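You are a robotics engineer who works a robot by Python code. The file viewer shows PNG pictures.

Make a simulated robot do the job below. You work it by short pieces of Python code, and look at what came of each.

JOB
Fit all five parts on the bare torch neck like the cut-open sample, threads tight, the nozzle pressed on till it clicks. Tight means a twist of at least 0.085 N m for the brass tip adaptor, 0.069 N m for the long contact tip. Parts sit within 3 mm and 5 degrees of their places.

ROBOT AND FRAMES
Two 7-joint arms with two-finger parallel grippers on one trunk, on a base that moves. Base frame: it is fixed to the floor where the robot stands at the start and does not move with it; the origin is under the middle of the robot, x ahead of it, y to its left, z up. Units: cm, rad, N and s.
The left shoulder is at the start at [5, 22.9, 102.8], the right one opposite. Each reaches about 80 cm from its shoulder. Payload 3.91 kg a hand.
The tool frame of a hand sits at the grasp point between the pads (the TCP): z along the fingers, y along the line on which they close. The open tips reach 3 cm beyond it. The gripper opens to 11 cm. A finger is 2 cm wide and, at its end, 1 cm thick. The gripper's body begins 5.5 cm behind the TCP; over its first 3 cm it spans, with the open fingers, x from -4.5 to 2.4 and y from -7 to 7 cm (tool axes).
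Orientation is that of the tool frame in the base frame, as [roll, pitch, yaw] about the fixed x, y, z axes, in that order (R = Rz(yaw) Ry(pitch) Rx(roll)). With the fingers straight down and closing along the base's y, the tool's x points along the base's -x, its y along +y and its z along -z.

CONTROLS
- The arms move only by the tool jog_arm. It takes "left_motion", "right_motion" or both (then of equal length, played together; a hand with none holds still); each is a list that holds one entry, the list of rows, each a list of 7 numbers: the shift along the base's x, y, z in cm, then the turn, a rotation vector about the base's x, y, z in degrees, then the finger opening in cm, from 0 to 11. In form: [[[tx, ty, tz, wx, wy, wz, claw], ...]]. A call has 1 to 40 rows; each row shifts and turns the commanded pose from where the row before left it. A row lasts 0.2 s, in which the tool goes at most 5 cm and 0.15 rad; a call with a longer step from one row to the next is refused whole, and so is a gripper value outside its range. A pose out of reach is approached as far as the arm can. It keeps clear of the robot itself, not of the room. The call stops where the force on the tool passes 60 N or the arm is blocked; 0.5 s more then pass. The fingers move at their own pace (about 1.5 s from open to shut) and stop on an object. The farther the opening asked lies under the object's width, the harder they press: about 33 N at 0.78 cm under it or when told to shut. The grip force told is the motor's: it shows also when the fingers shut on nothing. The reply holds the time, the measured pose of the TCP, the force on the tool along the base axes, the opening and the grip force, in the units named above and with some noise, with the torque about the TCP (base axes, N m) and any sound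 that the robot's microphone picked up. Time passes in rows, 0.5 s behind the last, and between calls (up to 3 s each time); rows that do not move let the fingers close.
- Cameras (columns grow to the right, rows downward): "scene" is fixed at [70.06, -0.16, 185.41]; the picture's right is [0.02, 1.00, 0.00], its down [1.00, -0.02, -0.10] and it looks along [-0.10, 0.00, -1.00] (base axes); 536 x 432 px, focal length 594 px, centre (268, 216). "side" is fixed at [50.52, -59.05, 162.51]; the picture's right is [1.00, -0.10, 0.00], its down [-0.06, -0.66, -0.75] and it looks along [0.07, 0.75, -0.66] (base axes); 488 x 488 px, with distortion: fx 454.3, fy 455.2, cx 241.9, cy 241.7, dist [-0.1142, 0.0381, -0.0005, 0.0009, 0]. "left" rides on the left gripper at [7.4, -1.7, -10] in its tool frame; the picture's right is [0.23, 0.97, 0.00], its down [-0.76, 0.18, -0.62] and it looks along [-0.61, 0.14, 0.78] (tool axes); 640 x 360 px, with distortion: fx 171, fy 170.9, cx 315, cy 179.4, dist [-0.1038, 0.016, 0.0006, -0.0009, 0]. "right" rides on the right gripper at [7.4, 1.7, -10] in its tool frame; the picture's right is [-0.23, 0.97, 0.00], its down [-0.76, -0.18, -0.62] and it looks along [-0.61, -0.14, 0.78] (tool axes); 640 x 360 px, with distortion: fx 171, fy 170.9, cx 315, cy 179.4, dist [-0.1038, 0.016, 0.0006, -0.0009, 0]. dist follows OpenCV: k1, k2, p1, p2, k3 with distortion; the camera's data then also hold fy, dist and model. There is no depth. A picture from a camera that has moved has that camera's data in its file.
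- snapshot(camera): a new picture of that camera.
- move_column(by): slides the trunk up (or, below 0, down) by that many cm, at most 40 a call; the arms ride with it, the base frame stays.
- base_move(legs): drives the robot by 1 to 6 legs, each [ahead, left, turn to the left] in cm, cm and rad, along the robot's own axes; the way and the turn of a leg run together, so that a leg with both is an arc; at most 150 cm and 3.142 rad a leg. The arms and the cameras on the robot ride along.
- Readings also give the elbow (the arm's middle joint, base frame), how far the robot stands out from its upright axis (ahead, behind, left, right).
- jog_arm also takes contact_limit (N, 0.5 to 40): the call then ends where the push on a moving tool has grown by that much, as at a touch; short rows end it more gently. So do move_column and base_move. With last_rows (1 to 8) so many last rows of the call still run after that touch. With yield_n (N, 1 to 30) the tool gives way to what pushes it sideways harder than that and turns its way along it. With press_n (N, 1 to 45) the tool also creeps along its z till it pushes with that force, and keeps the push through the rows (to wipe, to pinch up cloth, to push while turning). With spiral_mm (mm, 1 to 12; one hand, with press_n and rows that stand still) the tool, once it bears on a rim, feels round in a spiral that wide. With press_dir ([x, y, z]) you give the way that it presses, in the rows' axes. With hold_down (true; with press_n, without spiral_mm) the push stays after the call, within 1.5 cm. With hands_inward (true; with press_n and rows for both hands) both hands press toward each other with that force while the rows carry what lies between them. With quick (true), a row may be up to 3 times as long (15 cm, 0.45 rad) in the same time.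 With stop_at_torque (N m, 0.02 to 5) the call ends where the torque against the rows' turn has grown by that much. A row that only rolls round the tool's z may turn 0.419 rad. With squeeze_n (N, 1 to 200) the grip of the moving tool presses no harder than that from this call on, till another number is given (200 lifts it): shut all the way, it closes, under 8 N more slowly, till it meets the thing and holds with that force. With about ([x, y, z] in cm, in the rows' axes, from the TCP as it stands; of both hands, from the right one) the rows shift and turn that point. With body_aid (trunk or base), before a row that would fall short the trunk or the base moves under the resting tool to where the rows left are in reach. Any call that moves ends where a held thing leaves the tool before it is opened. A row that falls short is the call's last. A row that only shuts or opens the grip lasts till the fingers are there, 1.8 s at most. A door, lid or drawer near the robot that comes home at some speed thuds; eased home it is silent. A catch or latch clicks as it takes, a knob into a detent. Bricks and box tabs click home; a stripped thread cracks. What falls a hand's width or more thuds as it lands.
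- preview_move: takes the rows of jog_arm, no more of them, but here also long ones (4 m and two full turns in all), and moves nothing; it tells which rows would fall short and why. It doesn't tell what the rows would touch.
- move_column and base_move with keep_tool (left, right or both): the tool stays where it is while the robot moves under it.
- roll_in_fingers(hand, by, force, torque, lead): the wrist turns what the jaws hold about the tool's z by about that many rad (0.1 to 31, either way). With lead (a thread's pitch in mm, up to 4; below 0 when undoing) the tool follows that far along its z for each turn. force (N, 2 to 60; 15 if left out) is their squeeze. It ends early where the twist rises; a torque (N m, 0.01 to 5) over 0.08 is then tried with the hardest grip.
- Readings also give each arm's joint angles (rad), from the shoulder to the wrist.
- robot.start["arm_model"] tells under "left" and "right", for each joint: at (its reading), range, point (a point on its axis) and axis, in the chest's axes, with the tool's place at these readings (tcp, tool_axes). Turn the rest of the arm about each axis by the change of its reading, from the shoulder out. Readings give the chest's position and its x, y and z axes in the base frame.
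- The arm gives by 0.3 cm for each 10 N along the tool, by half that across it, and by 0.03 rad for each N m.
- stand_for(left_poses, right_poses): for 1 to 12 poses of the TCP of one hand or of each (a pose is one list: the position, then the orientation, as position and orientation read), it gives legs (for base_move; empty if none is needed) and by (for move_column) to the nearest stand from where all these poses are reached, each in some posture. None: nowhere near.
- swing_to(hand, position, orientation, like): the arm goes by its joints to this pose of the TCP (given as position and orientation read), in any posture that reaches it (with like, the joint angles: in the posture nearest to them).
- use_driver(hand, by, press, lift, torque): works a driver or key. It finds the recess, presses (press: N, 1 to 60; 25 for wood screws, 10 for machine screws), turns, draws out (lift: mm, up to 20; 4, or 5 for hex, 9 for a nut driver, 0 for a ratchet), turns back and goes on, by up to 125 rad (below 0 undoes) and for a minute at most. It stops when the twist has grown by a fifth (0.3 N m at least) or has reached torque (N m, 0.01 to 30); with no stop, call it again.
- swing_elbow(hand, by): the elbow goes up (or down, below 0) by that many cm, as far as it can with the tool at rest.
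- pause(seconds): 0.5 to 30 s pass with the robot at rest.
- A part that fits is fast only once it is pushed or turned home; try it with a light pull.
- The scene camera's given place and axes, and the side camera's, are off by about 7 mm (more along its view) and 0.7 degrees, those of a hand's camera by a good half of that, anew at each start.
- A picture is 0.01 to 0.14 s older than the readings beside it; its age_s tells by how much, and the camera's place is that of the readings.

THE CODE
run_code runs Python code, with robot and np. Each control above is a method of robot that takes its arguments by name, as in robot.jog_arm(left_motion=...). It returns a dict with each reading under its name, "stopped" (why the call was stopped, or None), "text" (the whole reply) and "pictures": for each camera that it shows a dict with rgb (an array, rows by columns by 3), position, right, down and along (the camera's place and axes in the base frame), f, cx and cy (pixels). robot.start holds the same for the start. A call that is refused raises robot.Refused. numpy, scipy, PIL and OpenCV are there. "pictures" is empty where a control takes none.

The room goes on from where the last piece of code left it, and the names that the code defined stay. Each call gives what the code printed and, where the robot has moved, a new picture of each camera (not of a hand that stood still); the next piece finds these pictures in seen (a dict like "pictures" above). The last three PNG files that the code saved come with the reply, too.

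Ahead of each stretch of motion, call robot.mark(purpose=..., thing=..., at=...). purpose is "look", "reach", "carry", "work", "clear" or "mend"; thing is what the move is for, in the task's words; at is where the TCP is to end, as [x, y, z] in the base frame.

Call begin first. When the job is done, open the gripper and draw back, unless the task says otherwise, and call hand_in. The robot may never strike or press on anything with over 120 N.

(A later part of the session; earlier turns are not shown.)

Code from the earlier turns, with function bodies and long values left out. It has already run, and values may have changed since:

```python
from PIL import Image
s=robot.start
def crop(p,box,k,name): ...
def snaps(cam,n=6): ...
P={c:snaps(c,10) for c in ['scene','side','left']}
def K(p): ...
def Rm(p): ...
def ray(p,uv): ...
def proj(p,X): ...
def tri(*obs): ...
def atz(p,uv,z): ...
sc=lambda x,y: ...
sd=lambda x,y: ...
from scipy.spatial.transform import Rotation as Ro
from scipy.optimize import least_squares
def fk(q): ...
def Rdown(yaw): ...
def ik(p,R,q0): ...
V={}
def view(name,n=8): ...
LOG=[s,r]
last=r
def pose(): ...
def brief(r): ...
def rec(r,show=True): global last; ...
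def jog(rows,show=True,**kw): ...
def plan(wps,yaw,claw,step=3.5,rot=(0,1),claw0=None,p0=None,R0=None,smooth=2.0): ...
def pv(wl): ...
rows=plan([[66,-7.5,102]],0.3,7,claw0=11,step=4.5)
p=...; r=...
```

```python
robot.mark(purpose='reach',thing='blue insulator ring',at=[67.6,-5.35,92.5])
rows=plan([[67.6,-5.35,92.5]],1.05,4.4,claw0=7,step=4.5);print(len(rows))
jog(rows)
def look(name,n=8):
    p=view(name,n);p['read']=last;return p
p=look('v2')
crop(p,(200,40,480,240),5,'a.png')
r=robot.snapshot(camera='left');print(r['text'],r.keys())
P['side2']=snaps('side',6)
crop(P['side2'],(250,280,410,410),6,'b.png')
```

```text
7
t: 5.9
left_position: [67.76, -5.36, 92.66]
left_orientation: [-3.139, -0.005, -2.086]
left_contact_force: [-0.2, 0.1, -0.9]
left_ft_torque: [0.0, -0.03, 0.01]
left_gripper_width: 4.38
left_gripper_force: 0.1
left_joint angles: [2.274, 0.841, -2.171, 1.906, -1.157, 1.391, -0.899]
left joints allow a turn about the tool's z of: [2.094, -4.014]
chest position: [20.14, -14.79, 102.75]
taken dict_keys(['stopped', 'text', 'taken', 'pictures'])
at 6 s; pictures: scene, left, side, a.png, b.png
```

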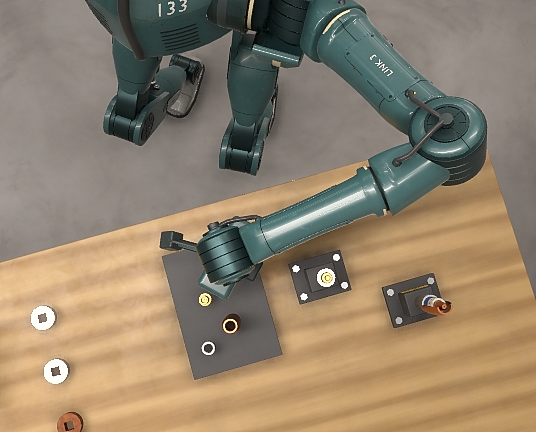

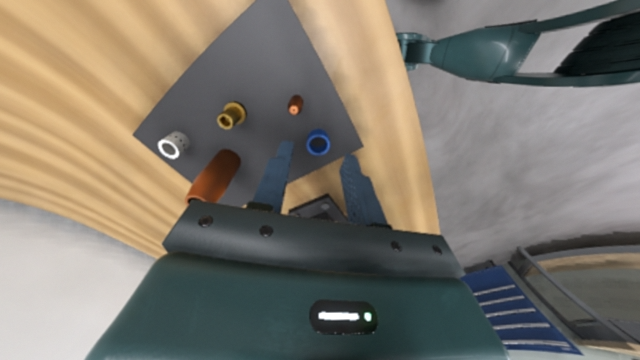

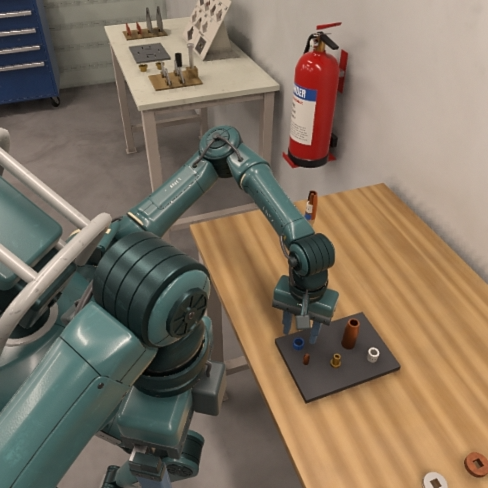

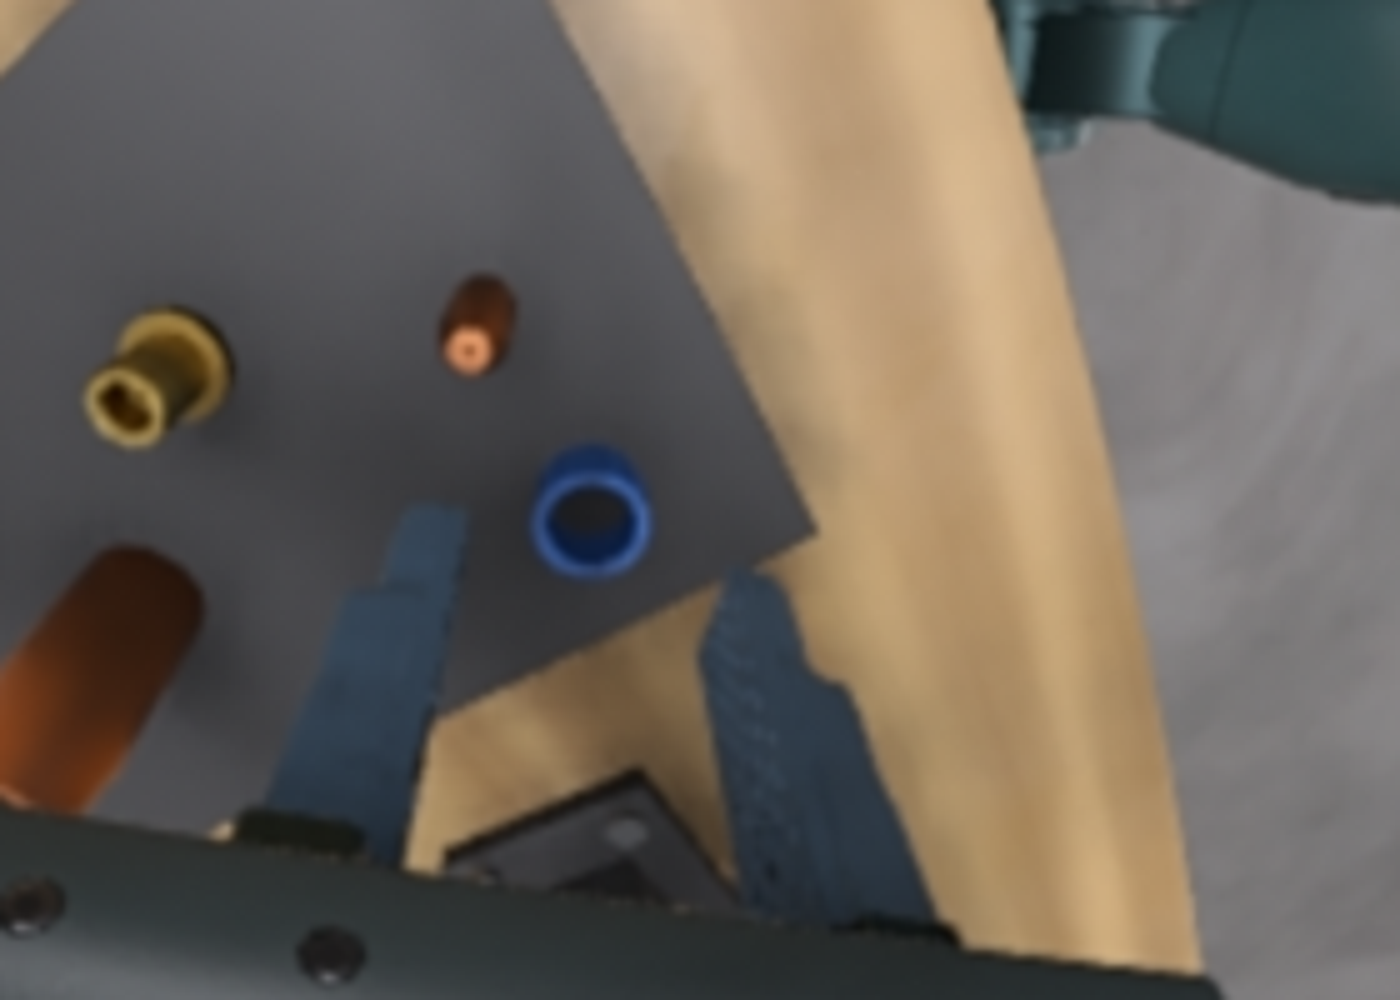

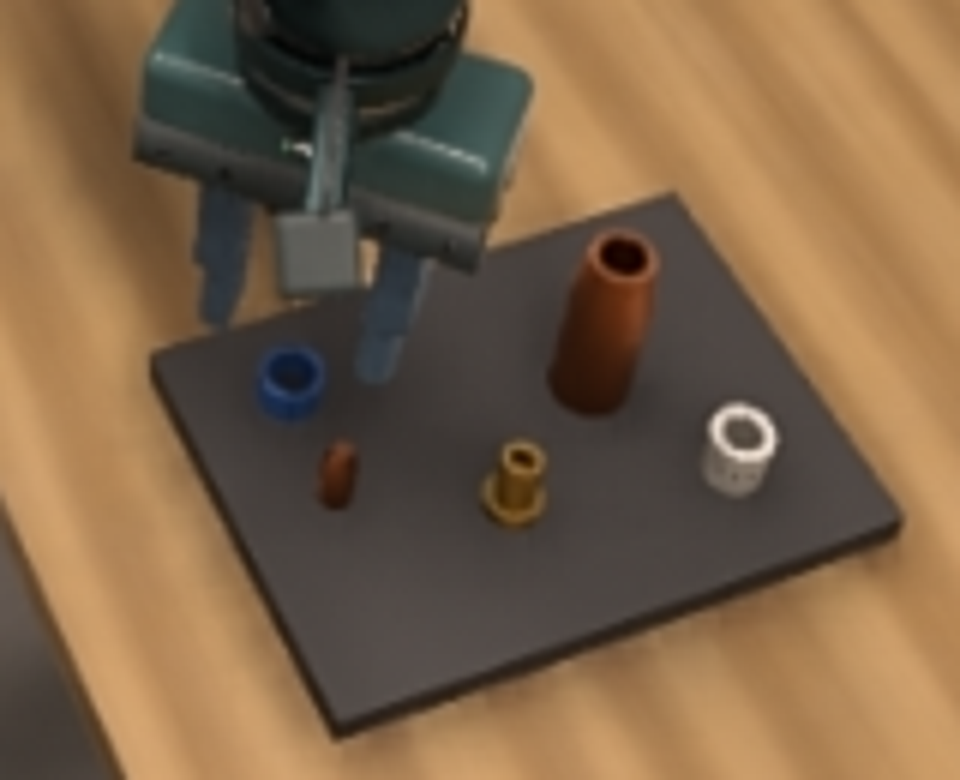

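```python
from scipy.ndimage import map_coordinates
def orth(R):
    u,_,vt=np.linalg.svd(R);return u@vt
for k in V:
    p=V[k];r=p['read'];R=Ro.from_euler('xyz',r['left_orientation']).as_matrix()
    a,b,_=fk(r['left_joint angles']);C=orth(np.array(r['chest axes']).T);a=C@a+r['chest position'];b=C@b
    print(k,R.T@(p['position']-r['left_position']),'fk',b.T@(p['position']-a),(Rm(p)@b).ravel(),(Rm(p)@R).ravel())
def pr(p,pos,R,X):
    Y=(np.atleast_2d(X)-pos)@R.T;x=Y[:,0]/Y[:,2];y=Y[:,1]/Y[:,2]
    k1,k2,p1,p2,k3=p.get('dist',np.zeros(5));r2=x*x+y*y;g=1+k1*r2+k2*r2*r2
    return np.stack([p['f']*(x*g+2*p1*x*y+p2*(r2+2*x*x))+p['cx'],p.get('fy',p['f'])*(y*g+p1*(r2+2*y*y)+2*p2*x*y)+p['cy']],1)
for n,uvs in [('neckplate',[(554,178),(760,119),(805,277),(600,337)]),('sampleplate',[(928,270),(1133,211),(974,432)])]:
    print(n,[atz(P['scene'],sc(*u),85.7) for u in uvs])
crop(V['v2'],(145,85,345,215),7,'a.png')
```

```text
start [  7.385  -1.865 -10.   ] fk [ 7.321 -1.88  -9.831] [ 0.228  0.974  0.    -0.763  0.179 -0.622 -0.605  0.142  0.783] [ 0.226  0.974  0.002 -0.763  0.178 -0.621 -0.605  0.138  0.784]
stand [  7.435  -1.747 -10.019] fk [ 7.282 -1.714 -9.972] [ 0.227  0.974 -0.001 -0.762  0.177 -0.622 -0.606  0.142  0.783] [ 0.225  0.974 -0.001 -0.762  0.175 -0.623 -0.607  0.141  0.782]
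v1 [  7.32   -1.745 -10.095] fk [  7.254  -1.731 -10.061] [ 0.228  0.974  0.    -0.763  0.179 -0.621 -0.604  0.141  0.784] [ 0.227  0.974  0.001 -0.762  0.179 -0.622 -0.606  0.141  0.783]
v2 [ 7.299 -1.614 -9.989] fk [  7.199  -1.738 -10.008] [ 0.226  0.974 -0.    -0.762  0.177 -0.623 -0.607  0.141  0.782] [ 0.226  0.974  0.002 -0.761  0.178 -0.624 -0.608  0.14   0.781]
neckplate [array([68.678,  3.222, 85.7  ]), array([66.389, 11.924, 85.7  ]), array([73.009, 13.589, 85.7  ]), array([75.31 ,  4.978, 85.7  ])]
sampleplate [array([72.825, 18.728, 85.7  ]), array([70.554, 27.393, 85.7  ]), array([79.53 , 20.375, 85.7  ])]
at 6 s; pictures: a.png
```

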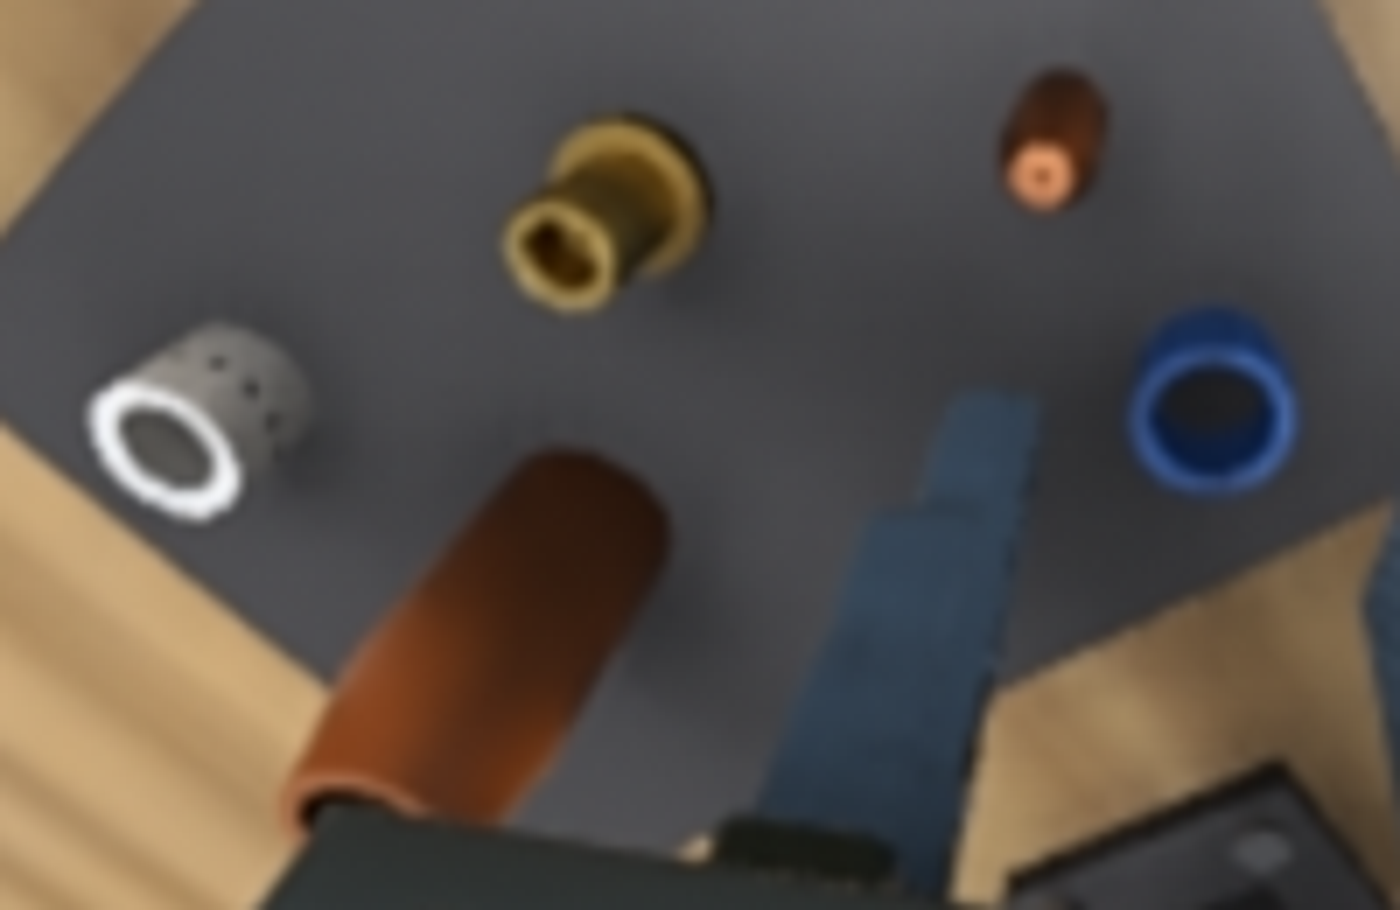

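```python
RC0=orth(np.array([[0.2272,0.9738,0.0],[-0.7624,0.1779,-0.6222],[-0.6059,0.1414,0.7829]]));TC0=np.array([7.38,-1.72,-10.02])
def toolmeas(p):
    r=p['read'];R1=Ro.from_euler('xyz',r['left_orientation']).as_matrix();R2=orth(Rm(p).T@RC0)
    R=orth(R1+2*R2); t=(np.array(r['left_position'])+p['position']-R@TC0)/2
    return t,R
IM={'scene':P['scene'],'side':P['side']};IM.update(V)
# parameters: name -> value ; priors: name -> (mean, sd)
X={};PRI={}
def addp(n,v,sd):
    X[n]=np.array(v,float).ravel().copy();PRI[n]=(X[n].copy(),np.ones(len(X[n]))*sd)
addp('hc',np.zeros(6),[.3,.3,.3,.006,.006,.006])
for c in ['scene','side']: addp('c_'+c,np.zeros(6),[1,1,1,.012,.012,.012])
def addview(k,sd=[.04,.04,.04,.001,.001,.001]):
    IM[k]=V[k];V[k]['tm']=toolmeas(V[k]);addp('c_'+k,np.zeros(6),sd)
for k in V: addview(k)
addp('tz',[85],2);addp('mat',[75,-7.95,.252,20.9,14.9,.8],2)
addp('pl1',[70.85,8.43,.252,6.9,9,.8],2);addp('pl2',[75.05,23.9,.252,6.9,9,.8],2)
addp('tab',[46.2,37.05,.252],2);addp('bias',[0,0,0],.3)
def rv(v): return Ro.from_rotvec(v).as_matrix()
def tool(k,X):
    t,R=IM[k]['tm'];d=X['c_'+k];return t+d[:3],rv(d[3:])@R
def cam(k,X):
    p=IM[k]
    if 'tm' not in p:
        d=X['c_'+p.get('base',k)];return p['position']+d[:3],orth(Rm(p))@rv(d[3:]).T
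    t,R=tool(k,X);h=X['hc'];return t+R@(TC0+h[:3]),RC0@rv(h[3:]).T@R.T
def prj(k,Pts,X_=None):
    return pr(IM[k],*cam(k,X_ or X),Pts)
def cp(k):
    pos,R=cam(k,X);q=dict(IM[k]);q.update(position=pos,right=R[0],down=R[1],along=R[2]);return q
def boxpt(n,X,U):
    b=X[n];U=np.atleast_2d(U);c,s_=np.cos(b[2]),np.sin(b[2]);a=U[:,0]*b[3]/2;d=U[:,1]*b[4]/2
    return np.stack([b[0]+c*a-s_*d,b[1]+s_*a+c*d,X['tz'][0]+U[:,2]*b[5]],1)
def solve(obs,free=None,cov=False,loss='soft_l1'):
    free=list(free or X);sz=np.cumsum([0]+[len(X[n]) for n in free])
    def un(x):
        Y=dict(X)
        for i,n in enumerate(free):Y[n]=x[sz[i]:sz[i+1]]
        return Y
    def f(x):
        Y=un(x);C={};out=[]
        for o in obs:
            if callable(o): out.append(np.atleast_1d(o(Y)));continue
            k=o['k']
            if k not in C:C[k]=cam(k,Y)
            e=pr(IM[k],*C[k],o['f'](Y))-o['uv']
            if 'n' in o:e=(e*o['n']).sum(1)+(Y['bias'][o['b']] if o.get('b') is not None else 0)
            e=e.ravel()/o['sd'];e=np.sign(e)*np.sqrt(2*(np.sqrt(1+e*e)-1))
            out.append(e)
        for n in free: out.append((Y[n]-PRI[n][0])/PRI[n][1])
        return np.concatenate(out)
    r=least_squares(f,np.concatenate([X[n] for n in free]),x_scale=np.concatenate([np.minimum(PRI[n][1],.1) for n in free]),max_nfev=25,method='lm' if False else 'trf')
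    X.update(un(r.x));sd=np.sqrt(np.diag(np.linalg.pinv(r.jac.T@r.jac)))
    return {n:sd[sz[i]:sz[i+1]] for i,n in enumerate(free)},np.sqrt(np.mean(r.fun**2))
def Z(x0,y0,k): return lambda x,y:(x0+x/k-.5,y0+y/k-.5)
st,v1,v2,s0=Z(300,70,6),Z(200,0,3),Z(200,40,5),Z(160,100,4)
pts=[('scene','mat',(-1,-1,1),sc(50,146)),('scene','mat',(-1,1,1),sc(394,49)),('scene','mat',(1,1,1),sc(528,536)),('scene','mat',(1,-1,1),sc(178,638)),
('side','mat',(-1,-1,1),sd(230,1103)),('side','mat',(-1,1,1),sd(77,797)),('side','mat',(1,1,1),sd(511,661)),('side','mat',(1,-1,1),sd(701,932)),('side','mat',(-1,-1,0),sd(230,1116)),
('scene','pl1',(-1,-1,1),sc(554,178)),('scene','pl1',(-1,1,1),sc(760,119)),('scene','pl1',(1,1,1),sc(805,277)),('scene','pl1',(1,-1,1),sc(600,337)),
('scene','pl2',(-1,-1,0),sc(928,270)),('scene','pl2',(-1,1,1),sc(1133,211)),('scene','pl2',(1,-1,1),sc(974,432)),
('side','pl1',(-1,1,1),sd(96,526)),('side','pl1',(-1,-1,0),sd(177,676)),('side','pl2',(-1,1,1),sd(128,298)),
('stand','mat',(-1,-1,1),st(72,234)),('stand','mat',(-1,1,1),st(413,124)),('stand','mat',(1,1,1),st(471,536)),('stand','mat',(1,-1,1),st(197,607)),
('stand','pl1',(-1,-1,0),st(542,243)),('stand','pl1',(1,-1,1),st(558,384)),('stand','pl2',(-1,-1,0),st(835,325)),
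('v1','mat',(-1,-1,0),v1(150,244)),('v1','mat',(-1,1,1),v1(451,329)),('v1','mat',(1,1,1),v1(343,613)),('v1','pl1',(-1,1,1),v1(610,501)),('v1','pl2',(-1,1,1),v1(697,620)),
('v2','mat',(-1,1,1),v2(820,535)),('v2','mat',(1,-1,1),(132.5,134)),('v2','pl1',(-1,-1,0),v2(637,766)),
('start','mat',(1,1,1),s0(432,409)),('start','pl1',(-1,-1,0),s0(461,289)),('start','pl2',(-1,1,0),s0(725,352))]
obs0=[dict(k=k,f=(lambda Y,n=n,U=U:boxpt(n,Y,U)),uv=np.array([uv]),sd=.7) for k,n,U,uv in pts]
for k,uv in [('scene',(480.5,128.5)),('side',(189.5,224)),('v1',v1(1060,438)),('start',s0(957,123))]:
    obs0.append(dict(k=k,f=lambda Y:np.array([[Y['tab'][0],Y['tab'][1],Y['tz'][0]]]),uv=np.array([uv]),sd=1))
S,e=solve(obs0);print(e)
for n in X:print(n,X[n],S[n])
```

```text
0.33925719995192
hc [ 0.161 -0.066  0.042 -0.003 -0.005 -0.001] [0.139 0.147 0.282 0.003 0.004 0.004]
c_scene [-0.018  0.14  -0.182  0.001  0.001  0.004] [0.733 0.713 0.481 0.007 0.007 0.005]
c_side [ 0.155  0.439  0.53  -0.004 -0.005  0.005] [0.599 0.469 0.671 0.006 0.007 0.005]
c_start [ 0.006  0.     0.005  0.    -0.    -0.   ] [0.04  0.039 0.04  0.001 0.001 0.001]
c_stand [-0.008 -0.007 -0.005 -0.     0.     0.   ] [0.039 0.039 0.04  0.001 0.001 0.001]
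c_v1 [-0.001  0.015  0.008  0.     0.     0.   ] [0.037 0.037 0.039 0.001 0.001 0.001]
c_v2 [ 0.003 -0.009 -0.009  0.     0.    -0.   ] [0.039 0.039 0.039 0.001 0.001 0.001]
tz [85.262] [0.333]
mat [74.99  -7.696  0.258 20.779 14.857  1.089] [0.128 0.132 0.005 0.133 0.101 0.148]
pl1 [70.691  8.641  0.263  6.787  8.908  0.688] [0.131 0.167 0.009 0.104 0.117 0.207]
pl2 [74.824 24.091  0.254  6.855  8.867  0.708] [0.175 0.229 0.014 0.155 0.153 0.228]
tab [45.845 36.967  0.252] [0.228 0.294 2.   ]
bias [0. 0. 0.] [0.3 0.3 0.3]
at 6 s; pictures: none, as the robot has not moved
```

```python
from PIL import ImageDraw
def samp(k,uv):
    im=IM[k]['rgb'];return np.stack([map_coordinates(im[...,c],[uv[...,1],uv[...,0]],order=1,mode='nearest') for c in range(3)],-1)
def findedge(k,uv,n,test,W=2.5,it=2):
    uv=uv.copy();ts=np.linspace(-W,W,21);tot=0
    for i in range(it):
        Cc=samp(k,uv[:,None]+ts[None,:,None]*n[:,None]);ci=Cc[:,:3].mean(1);co=Cc[:,-3:].mean(1);d=co-ci
        a=((Cc-ci[:,None])*d[:,None]).sum(2)/((d*d).sum(1)[:,None]+1e-6)
        g=np.clip(np.diff(a,axis=1),0,None)**2;off=(g*(ts[1:]+ts[:-1])/2).sum(1)/(g.sum(1)+1e-9)
        uv+=off[:,None]*n;tot=tot+off
    H,Wd=IM[k]['rgb'].shape[:2]
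    ok=test(ci,co)&(abs(tot)<2)&(uv[:,0]>4)&(uv[:,0]<Wd-5)&(uv[:,1]>4)&(uv[:,1]<H-5)
    if 'tm' in IM[k]: ok&=uv[:,1]<197+(uv[:,0]-190)*0.125
    return uv,ok
wood=lambda c:(c[:,0]-c[:,2]>35)&(c[:,1]-c[:,2]>18)&(c[:,0]>90)
dark=lambda c:(abs(c[:,0]-c[:,2])<16)&(c[:,0]<125)&(c[:,1]-c[:,0]<4)
def bidx(k): return 0 if 'tm' in IM[k] else (1 if k.startswith('scene') else 2)
def boxobs(k,n):
    pos,R=cam(k,X);out=[];cen=boxpt(n,X,(0,0,.5))
    for ax,sg in [(0,-1),(0,1),(1,-1),(1,1)]:
        m=np.zeros(3);m[ax]=sg;mid=boxpt(n,X,m)[0];nn=mid-boxpt(n,X,(0,0,0))[0]
        N=24 if n=='mat' else 12
        U=np.zeros((N,3));U[:,ax]=sg;U[:,1-ax]=np.linspace(-.85,.85,N);U[:,2]=0 if (pos-mid)@nn>0 else 1
        W=boxpt(n,X,U);Yc=(W-pos)@R.T;vis=(Yc[:,2]>0)&(np.hypot(Yc[:,0],Yc[:,1])<2.2*Yc[:,2])
        uv=prj(k,W);t=np.gradient(uv,axis=0);nr=np.stack([t[:,1],-t[:,0]],1);nr/=np.linalg.norm(nr,axis=1)[:,None]
        nr*=np.sign(((prj(k,W+nn*.02)-uv)*nr).sum(1))[:,None]
        e,ok=findedge(k,uv,nr,lambda a,b:dark(a)&wood(b));ok&=vis
        if ok.sum():out.append((U[ok],e[ok],nr[ok]))
    if not out:return []
    U,e,nr=[np.concatenate(a) for a in zip(*out)]
    return [dict(k=k,f=lambda Y:boxpt(n,Y,U),uv=e,n=nr,sd=.25,b=bidx(k),name=n)]
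def tabpt(Y,a,b):
    x,y,h=Y['tab'];return np.stack([x+np.cos(h)*a+np.sin(h)*b,y+np.sin(h)*a-np.cos(h)*b,Y['tz'][0]+0*a],1)
def tabobs(k):
    pos,R=cam(k,X);out=[]
    for a,b,da,db in [(np.zeros(40),np.linspace(2,80,40),-1,0),(np.linspace(2,45,20),np.zeros(20),0,-1)]:
        W=tabpt(X,a,b);W2=tabpt(X,a+da*.1,b+db*.1)
        if (pos-W[0])@(W2[0]-W[0])>0:continue
        Yc=(W-pos)@R.T;vis=(Yc[:,2]>0)&(np.hypot(Yc[:,0],Yc[:,1])<2.2*Yc[:,2])
        uv=prj(k,W);t=np.gradient(uv,axis=0);nr=np.stack([t[:,1],-t[:,0]],1);nr/=np.linalg.norm(nr,axis=1)[:,None]
        nr*=np.sign(((prj(k,W2)-uv)*nr).sum(1))[:,None]
        e,ok=findedge(k,uv,nr,lambda a,b:wood(a)&(abs(b[:,0]-b[:,2])<20)&(b[:,0]>70));ok&=vis
        if ok.sum():out.append(dict(k=k,f=lambda Y,a=a[ok],b=b[ok]:tabpt(Y,a,b),uv=e[ok],n=nr[ok],sd=.4,name='tab'))
    return out
def envobs(k): return boxobs(k,'mat')+boxobs(k,'pl1')+boxobs(k,'pl2')+tabobs(k)
def res(o):
    e=prj(o['k'],o['f'](X))-o['uv']
    return (e*o['n']).sum(1)+(X['bias'][o['b']] if o.get('b') is not None else 0) if 'n' in o else e.ravel()
for it in range(2):
    ENV={k:envobs(k) for k in IM}
    S,e=solve(sum(ENV.values(),[]));print(e)
for n in X:print(n,X[n],S[n])
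for k in ENV: print(k,[(o['name'],len(o['uv']),round(float(np.median(abs(res(o)))),2)) for o in ENV[k]])
def overlay(k,box,z,name,lines=(),dots=()):
    im=Image.fromarray(np.clip(IM[k]['rgb'],0,255).astype(np.uint8)).crop(box);im=im.resize((im.width*z,im.height*z),Image.BICUBIC);d=ImageDraw.Draw(im)
    T=lambda uv:[tuple(a) for a in (np.array(uv)+.5-box[:2])*z]
    for L in lines:d.line(T(prj(k,L)),fill=(0,255,0),width=1)
    for D in dots:
        for x,y in T(D):d.ellipse([x-1.5,y-1.5,x+1.5,y+1.5],fill=(255,0,0))
    if name: im.save(name)
    return im
def fingerlines(k):
    t,R=tool(k,X);w=IM[k]['read']['left_gripper_width']/2;L=[]
    for sg in(-1,1):
        L.append(np.array([[-1,sg*w,0],[-1,sg*w,3],[1,sg*w,3],[1,sg*w,0],[-1,sg*w,0]])@R.T+t)
        L.append(np.array([[1,sg*w,3],[1,sg*(w+1),3]])@R.T+t)
    return L
overlay('start',(190,115,440,235),6,'a.png',fingerlines('start'),[o['uv'] for o in ENV['start']])
overlay('v2',(240,110,400,235),8,'b.png',fingerlines('v2'),[o['uv'] for o in ENV['v2']])
overlay('side',(100,120,190,210),10,'c.png',fingerlines('start'))
```

```text
0.575434258131441
0.5810960278510395
hc [ 0.321 -0.106  0.044 -0.002 -0.008  0.   ] [0.058 0.061 0.275 0.001 0.001 0.002]
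c_scene [-0.418 -0.122  0.072  0.003 -0.003  0.002] [0.361 0.303 0.296 0.003 0.004 0.002]
c_side [-0.012 -0.213  0.392  0.002 -0.007  0.005] [0.256 0.155 0.375 0.002 0.003 0.002]
c_start [-0.011  0.013  0.024  0.001 -0.    -0.   ] [0.038 0.038 0.036 0.001 0.001 0.001]
c_stand [ 0.005  0.001 -0.045 -0.001  0.     0.001] [0.036 0.036 0.035 0.001 0.001 0.001]
c_v1 [ 0.003 -0.014 -0.    -0.001 -0.001 -0.   ] [0.028 0.027 0.027 0.001 0.001 0.001]
c_v2 [ 0.004  0.     0.021  0.     0.001 -0.001] [0.037 0.037 0.031 0.001 0.001 0.001]
tz [85.118] [0.283]
mat [75.022 -7.813  0.257 20.986 14.97   1.34 ] [0.059 0.061 0.002 0.051 0.041 0.036]
pl1 [70.706  8.587  0.258  6.932  8.936  0.984] [0.06  0.06  0.003 0.036 0.037 0.041]
pl2 [74.901 24.157  0.257  6.952  8.908  0.842] [0.081 0.074 0.004 0.037 0.04  0.045]
tab [45.755 37.003  0.257] [0.098 0.097 0.002]
bias [-0.075  0.152 -0.153] [0.048 0.088 0.063]
scene [('mat', 96, 0.13), ('pl1', 46, 0.13), ('pl2', 39, 0.12), ('tab', 40, 0.15), ('tab', 12, 0.1)]
side [('mat', 62, 0.05), ('pl1', 26, 0.08), ('pl2', 24, 0.18), ('tab', 1, 0.44)]
start [('mat', 37, 0.08), ('pl1', 40, 0.13), ('pl2', 39, 0.12), ('tab', 9, 0.16)]
stand [('mat', 95, 0.08), ('pl1', 39, 0.14), ('pl2', 35, 0.1), ('tab', 17, 0.11)]
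v1 [('mat', 74, 0.08), ('pl1', 24, 0.08), ('pl2', 18, 0.18), ('tab', 34, 0.2), ('tab', 13, 0.14)]
v2 [('mat', 66, 0.08), ('pl1', 13, 0.07), ('tab', 16, 0.13)]
at 6 s; pictures: a.png, b.png, c.png
```

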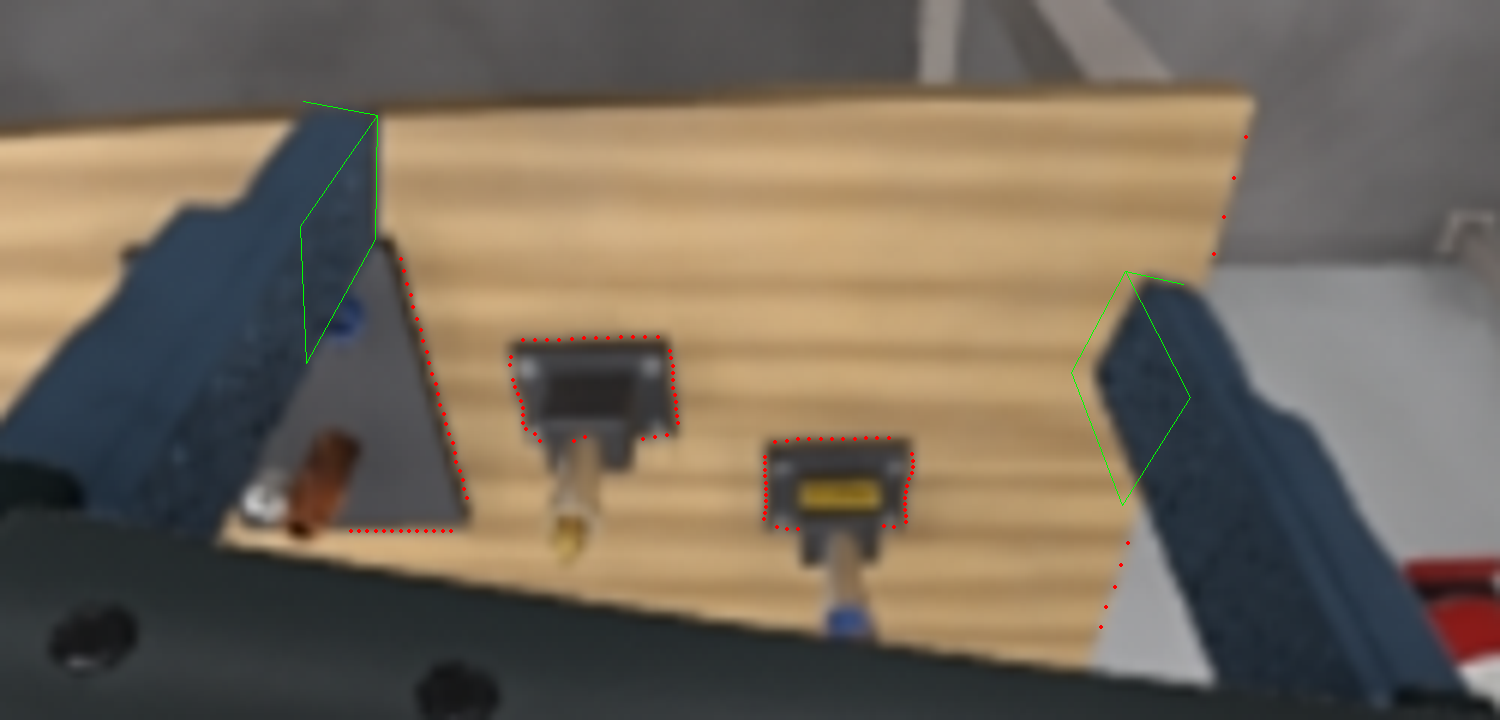

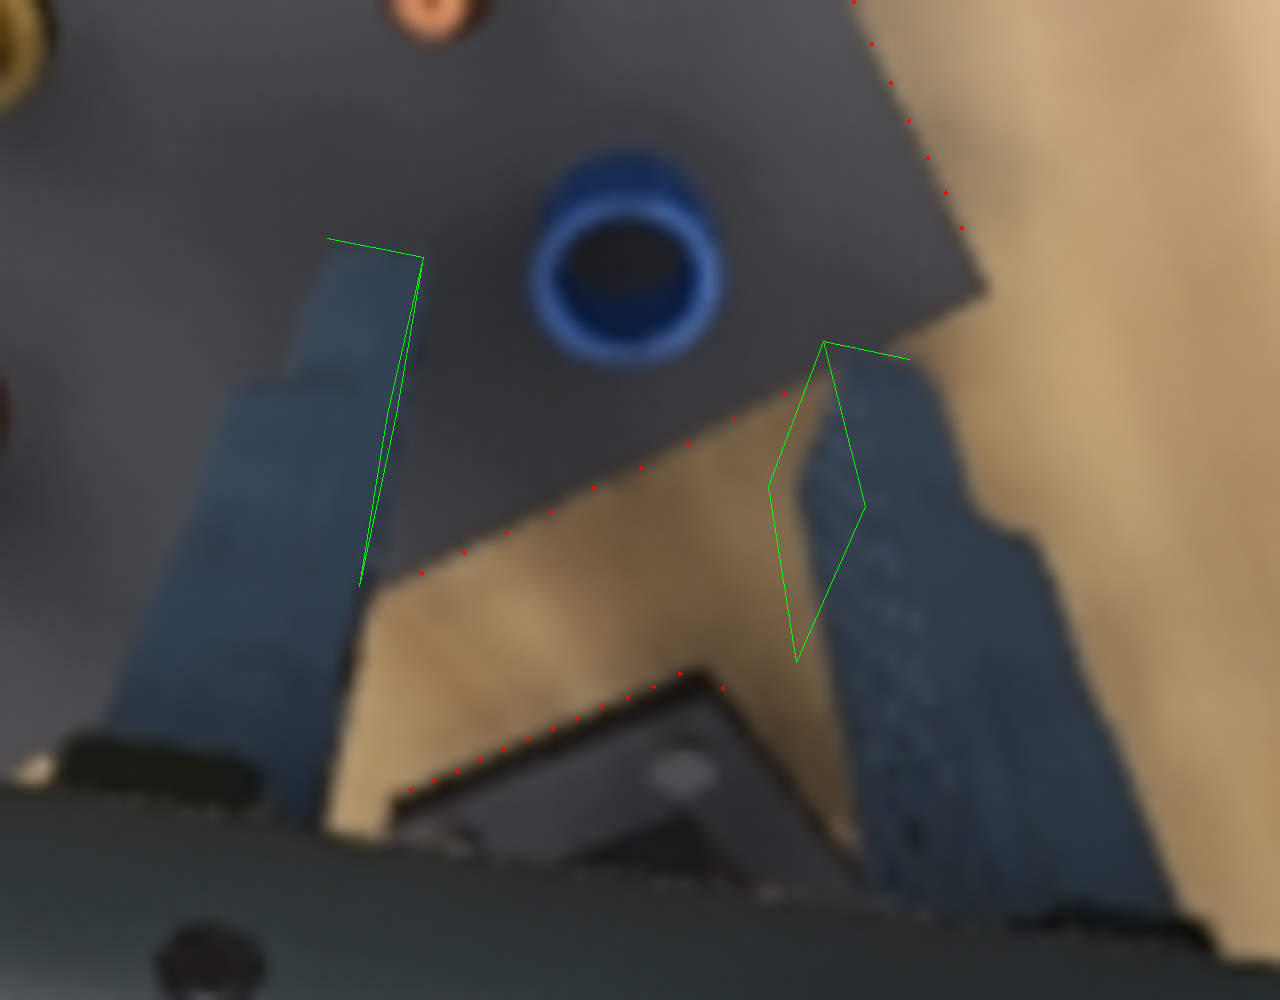

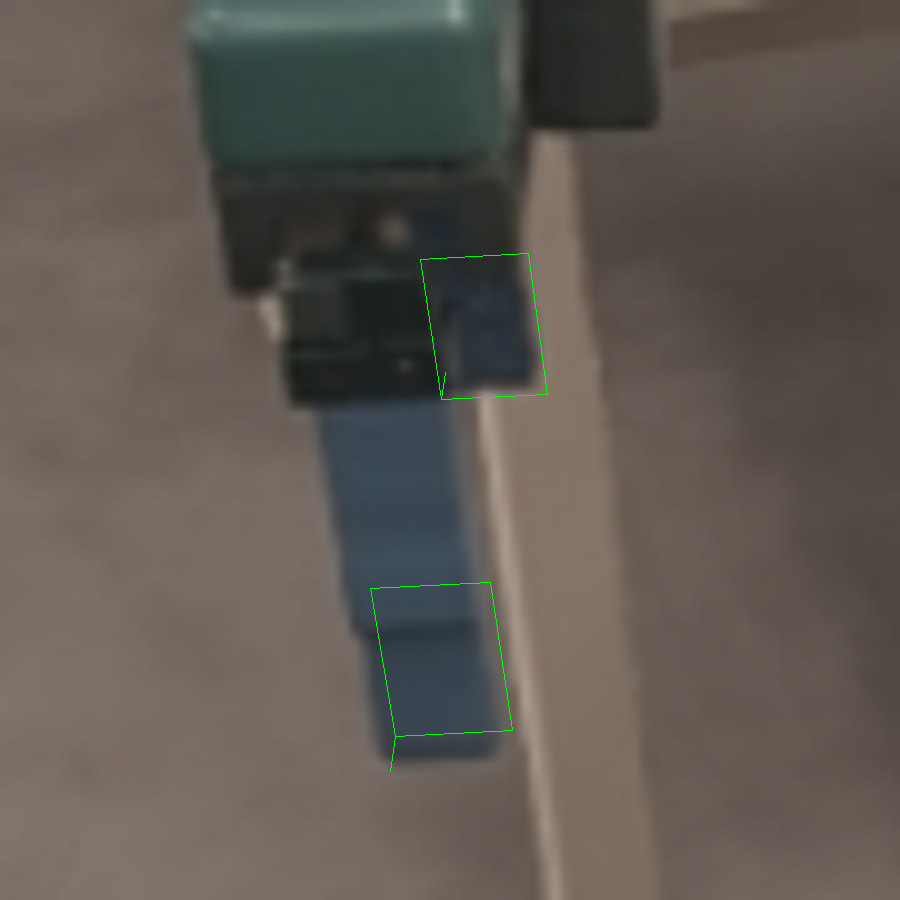

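```python
addp('fg',[1,3,0,0],[.08,.08,.04,.01])  # half width, tip z, pad offset, taper
def fpt(k,Y,U):  # U: side, xs(-1..1), back from tip, out from pad
    hw,zt,dy,tp=Y['fg'];w=IM[k]['read']['left_gripper_width']/2;t,R=tool(k,Y);U=np.atleast_2d(U)
    return np.stack([U[:,1]*(hw+tp*U[:,2]),U[:,0]*(w+dy+U[:,3]),zt-U[:,2]],1)@R.T+t
a6,b8=Z(190,115,6),Z(240,110,8)
fo=[('start',(-1,1,0,0),a6(378,112)),('start',(-1,-1,0,0),a6(378,242)),('start',(1,1,0,0),a6(1147,278)),('start',(1,-1,0,0),a6(1095,374)),('v2',(1,-1,0,0),b8(797,490)),('v2',(1,1,0,0),b8(842,346)),('v2',(-1,1,0,0),b8(432,255))]
fo=[dict(k=k,f=lambda Y,k=k,U=U:fpt(k,Y,U),uv=np.array([uv]),sd=.4) for k,U,uv in fo]
S,e=solve(sum(ENV.values(),[])+fo);print(X['hc'],X['fg'],[res(o) for o in fo])
fing=lambda c:(c[:,2]-c[:,0]>12)&(c[:,2]<110)
def fingobs(k):
    out=[];t,R=tool(k,X);w=IM[k]['read']['left_gripper_width']
    for sg in(-1,1):
        E=[(np.array([[sg,1,0,y] for y in np.linspace(.25,.65,3)]),np.array([0,0,-.1,0]))]
        if sg==1 or w>6: E+=[(np.array([[sg,-1,b,0] for b in np.linspace(.4,4.5,10)]),np.array([0,0,0,-.1])),(np.array([[sg,x,0,0] for x in np.linspace(-.7,.7,6)]),np.array([0,0,0,-.1]))]
        for U,dU in E:
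            uv=prj(k,fpt(k,X,U));tt=np.gradient(uv,axis=0);nr=np.stack([tt[:,1],-tt[:,0]],1);nr/=np.linalg.norm(nr,axis=1)[:,None]
            nr*=np.sign(((prj(k,fpt(k,X,U+dU))-uv)*nr).sum(1))[:,None]
            e,ok=findedge(k,uv,nr,lambda a,b:fing(a)&(b[:,2]-b[:,0]<9))
            if ok.sum():out.append(dict(k=k,f=lambda Y,U=U[ok]:fpt(k,Y,U),uv=e[ok],n=nr[ok],sd=.3,b=0,name='f%d'%sg))
    return out
for it in range(2):
    FO={k:fingobs(k) for k in V}
    S,e=solve(sum(ENV.values(),[])+sum(FO.values(),[]));print(e)
for n in X:print(n,X[n],S[n])
for k in FO: print(k,[(o['name'],res(o).round(1)) for o in FO[k]])
overlay('start',(190,115,440,235),6,'a.png',fingerlines('start'),[o['uv'] for o in FO['start']])
overlay('v2',(240,110,400,235),8,'b.png',fingerlines('v2'),[o['uv'] for o in FO['v2']])
IM['side2']=dict(P['side2'],base='side')
def hcat(ims,name):
    o=Image.new('RGB',(sum(i.width for i in ims),max(i.height for i in ims)));x=0
    for i in ims:o.paste(i,(x,0));x+=i.width
    o.save(name)
hcat([overlay('side',(115,140,175,210),10,None,fingerlines('start')),overlay('side2',(270,295,340,365),10,None,fingerlines('v2'))],'c.png')
```

```text
[ 0.223 -0.266  0.21  -0.003 -0.008 -0.001] [0.995 2.988 0.065 0.   ] [array([0.187, 0.538]), array([-0.143, -0.327]), array([-0.6  , -0.512]), array([-1.152,  0.416]), array([-0.878,  0.093]), array([ 0.609, -0.097]), array([-0.189,  0.364])]
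0.6208500713176062
0.6191553769984111
hc [ 0.215 -0.303  0.203 -0.004 -0.009 -0.   ] [0.024 0.015 0.082 0.001 0.001 0.001]
c_scene [-0.306 -0.519  0.022  0.006 -0.003  0.002] [0.358 0.278 0.146 0.003 0.004 0.001]
c_side [ 0.126 -0.391  0.22   0.003 -0.007  0.005] [0.239 0.139 0.287 0.002 0.003 0.001]
c_start [-0.021  0.027  0.039  0.001 -0.     0.   ] [0.037 0.036 0.036 0.001 0.001 0.001]
c_stand [ 0.043  0.046 -0.06  -0.     0.     0.001] [0.032 0.03  0.034 0.001 0.001 0.001]
c_v1 [ 0.007  0.017 -0.007 -0.002 -0.001 -0.   ] [0.026 0.025 0.027 0.001 0.001 0.001]
c_v2 [-0.029 -0.088  0.028 -0.     0.    -0.001] [0.03  0.027 0.031 0.001 0.001 0.001]
tz [84.971] [0.099]
mat [75.195 -7.879  0.257 20.994 14.973  1.318] [0.041 0.033 0.001 0.05  0.04  0.035]
pl1 [70.876  8.538  0.258  6.928  8.935  0.974] [0.038 0.044 0.002 0.035 0.037 0.041]
pl2 [75.083 24.14   0.256  6.945  8.908  0.849] [0.05  0.063 0.003 0.037 0.04  0.045]
tab [45.874 37.026  0.258] [0.063 0.086 0.001]
bias [-0.044  0.195 -0.112] [0.047 0.086 0.061]
fg [ 0.966  2.989  0.067 -0.004] [0.01  0.077 0.011 0.005]
start [('f-1', array([-0.5, -0.4,  0. ])), ('f-1', array([-0.2,  0.2, -0.1, -0.4, -0.3, -0.3,  0.1])), ('f-1', array([0.1, 0.1, 0.1, 0.1, 0.1, 0.1])), ('f1', array([-0. ,  0. , -0.1])), ('f1', array([ 0.2, -0.1,  0. ,  0. , -0.1, -0.1,  0.1,  0.1, -0.2,  0. ])), ('f1', array([ 0. ,  0. , -0. , -0. ,  0.1,  0.1]))]
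stand [('f-1', array([ 0.1,  0. , -0.1])), ('f-1', array([0.2, 0.3, 0.3, 0.1, 0.1])), ('f1', array([0.2, 0.2, 0. ])), ('f1', array([ 0.1, -0.1,  0. ,  0.1, -0.1,  0. ,  0.1,  0.1, -0.1,  0.1])), ('f1', array([ 0. , -0. , -0.1, -0. ,  0.1,  0.2]))]
v1 [('f-1', array([-0. , -0.3, -0.1])), ('f-1', array([-0.7, -0.1, -0.3,  0.1, -0.3, -0.1, -0.3,  0.4, -0.7, -0.1])), ('f-1', array([ 0.7,  0.8, -0.3,  0.2])), ('f1', array([ 0. ,  0.2, -0.3,  0.1,  0.3, -0.2])), ('f1', array([-1.1, -1. , -0.9, -0.8, -0.9, -0.7]))]
v2 [('f-1', array([-0.1,  0. , -0. ])), ('f1', array([0.1, 0.4, 0.2])), ('f1', array([-0. ,  0.2,  0.1,  0.1,  0.2, -0. ,  0.1, -0. ,  0.4,  0.2])), ('f1', array([-0.1, -0.1,  0.1,  0.1,  0.4,  0.6]))]
at 6 s; pictures: a.png, b.png, c.png
```

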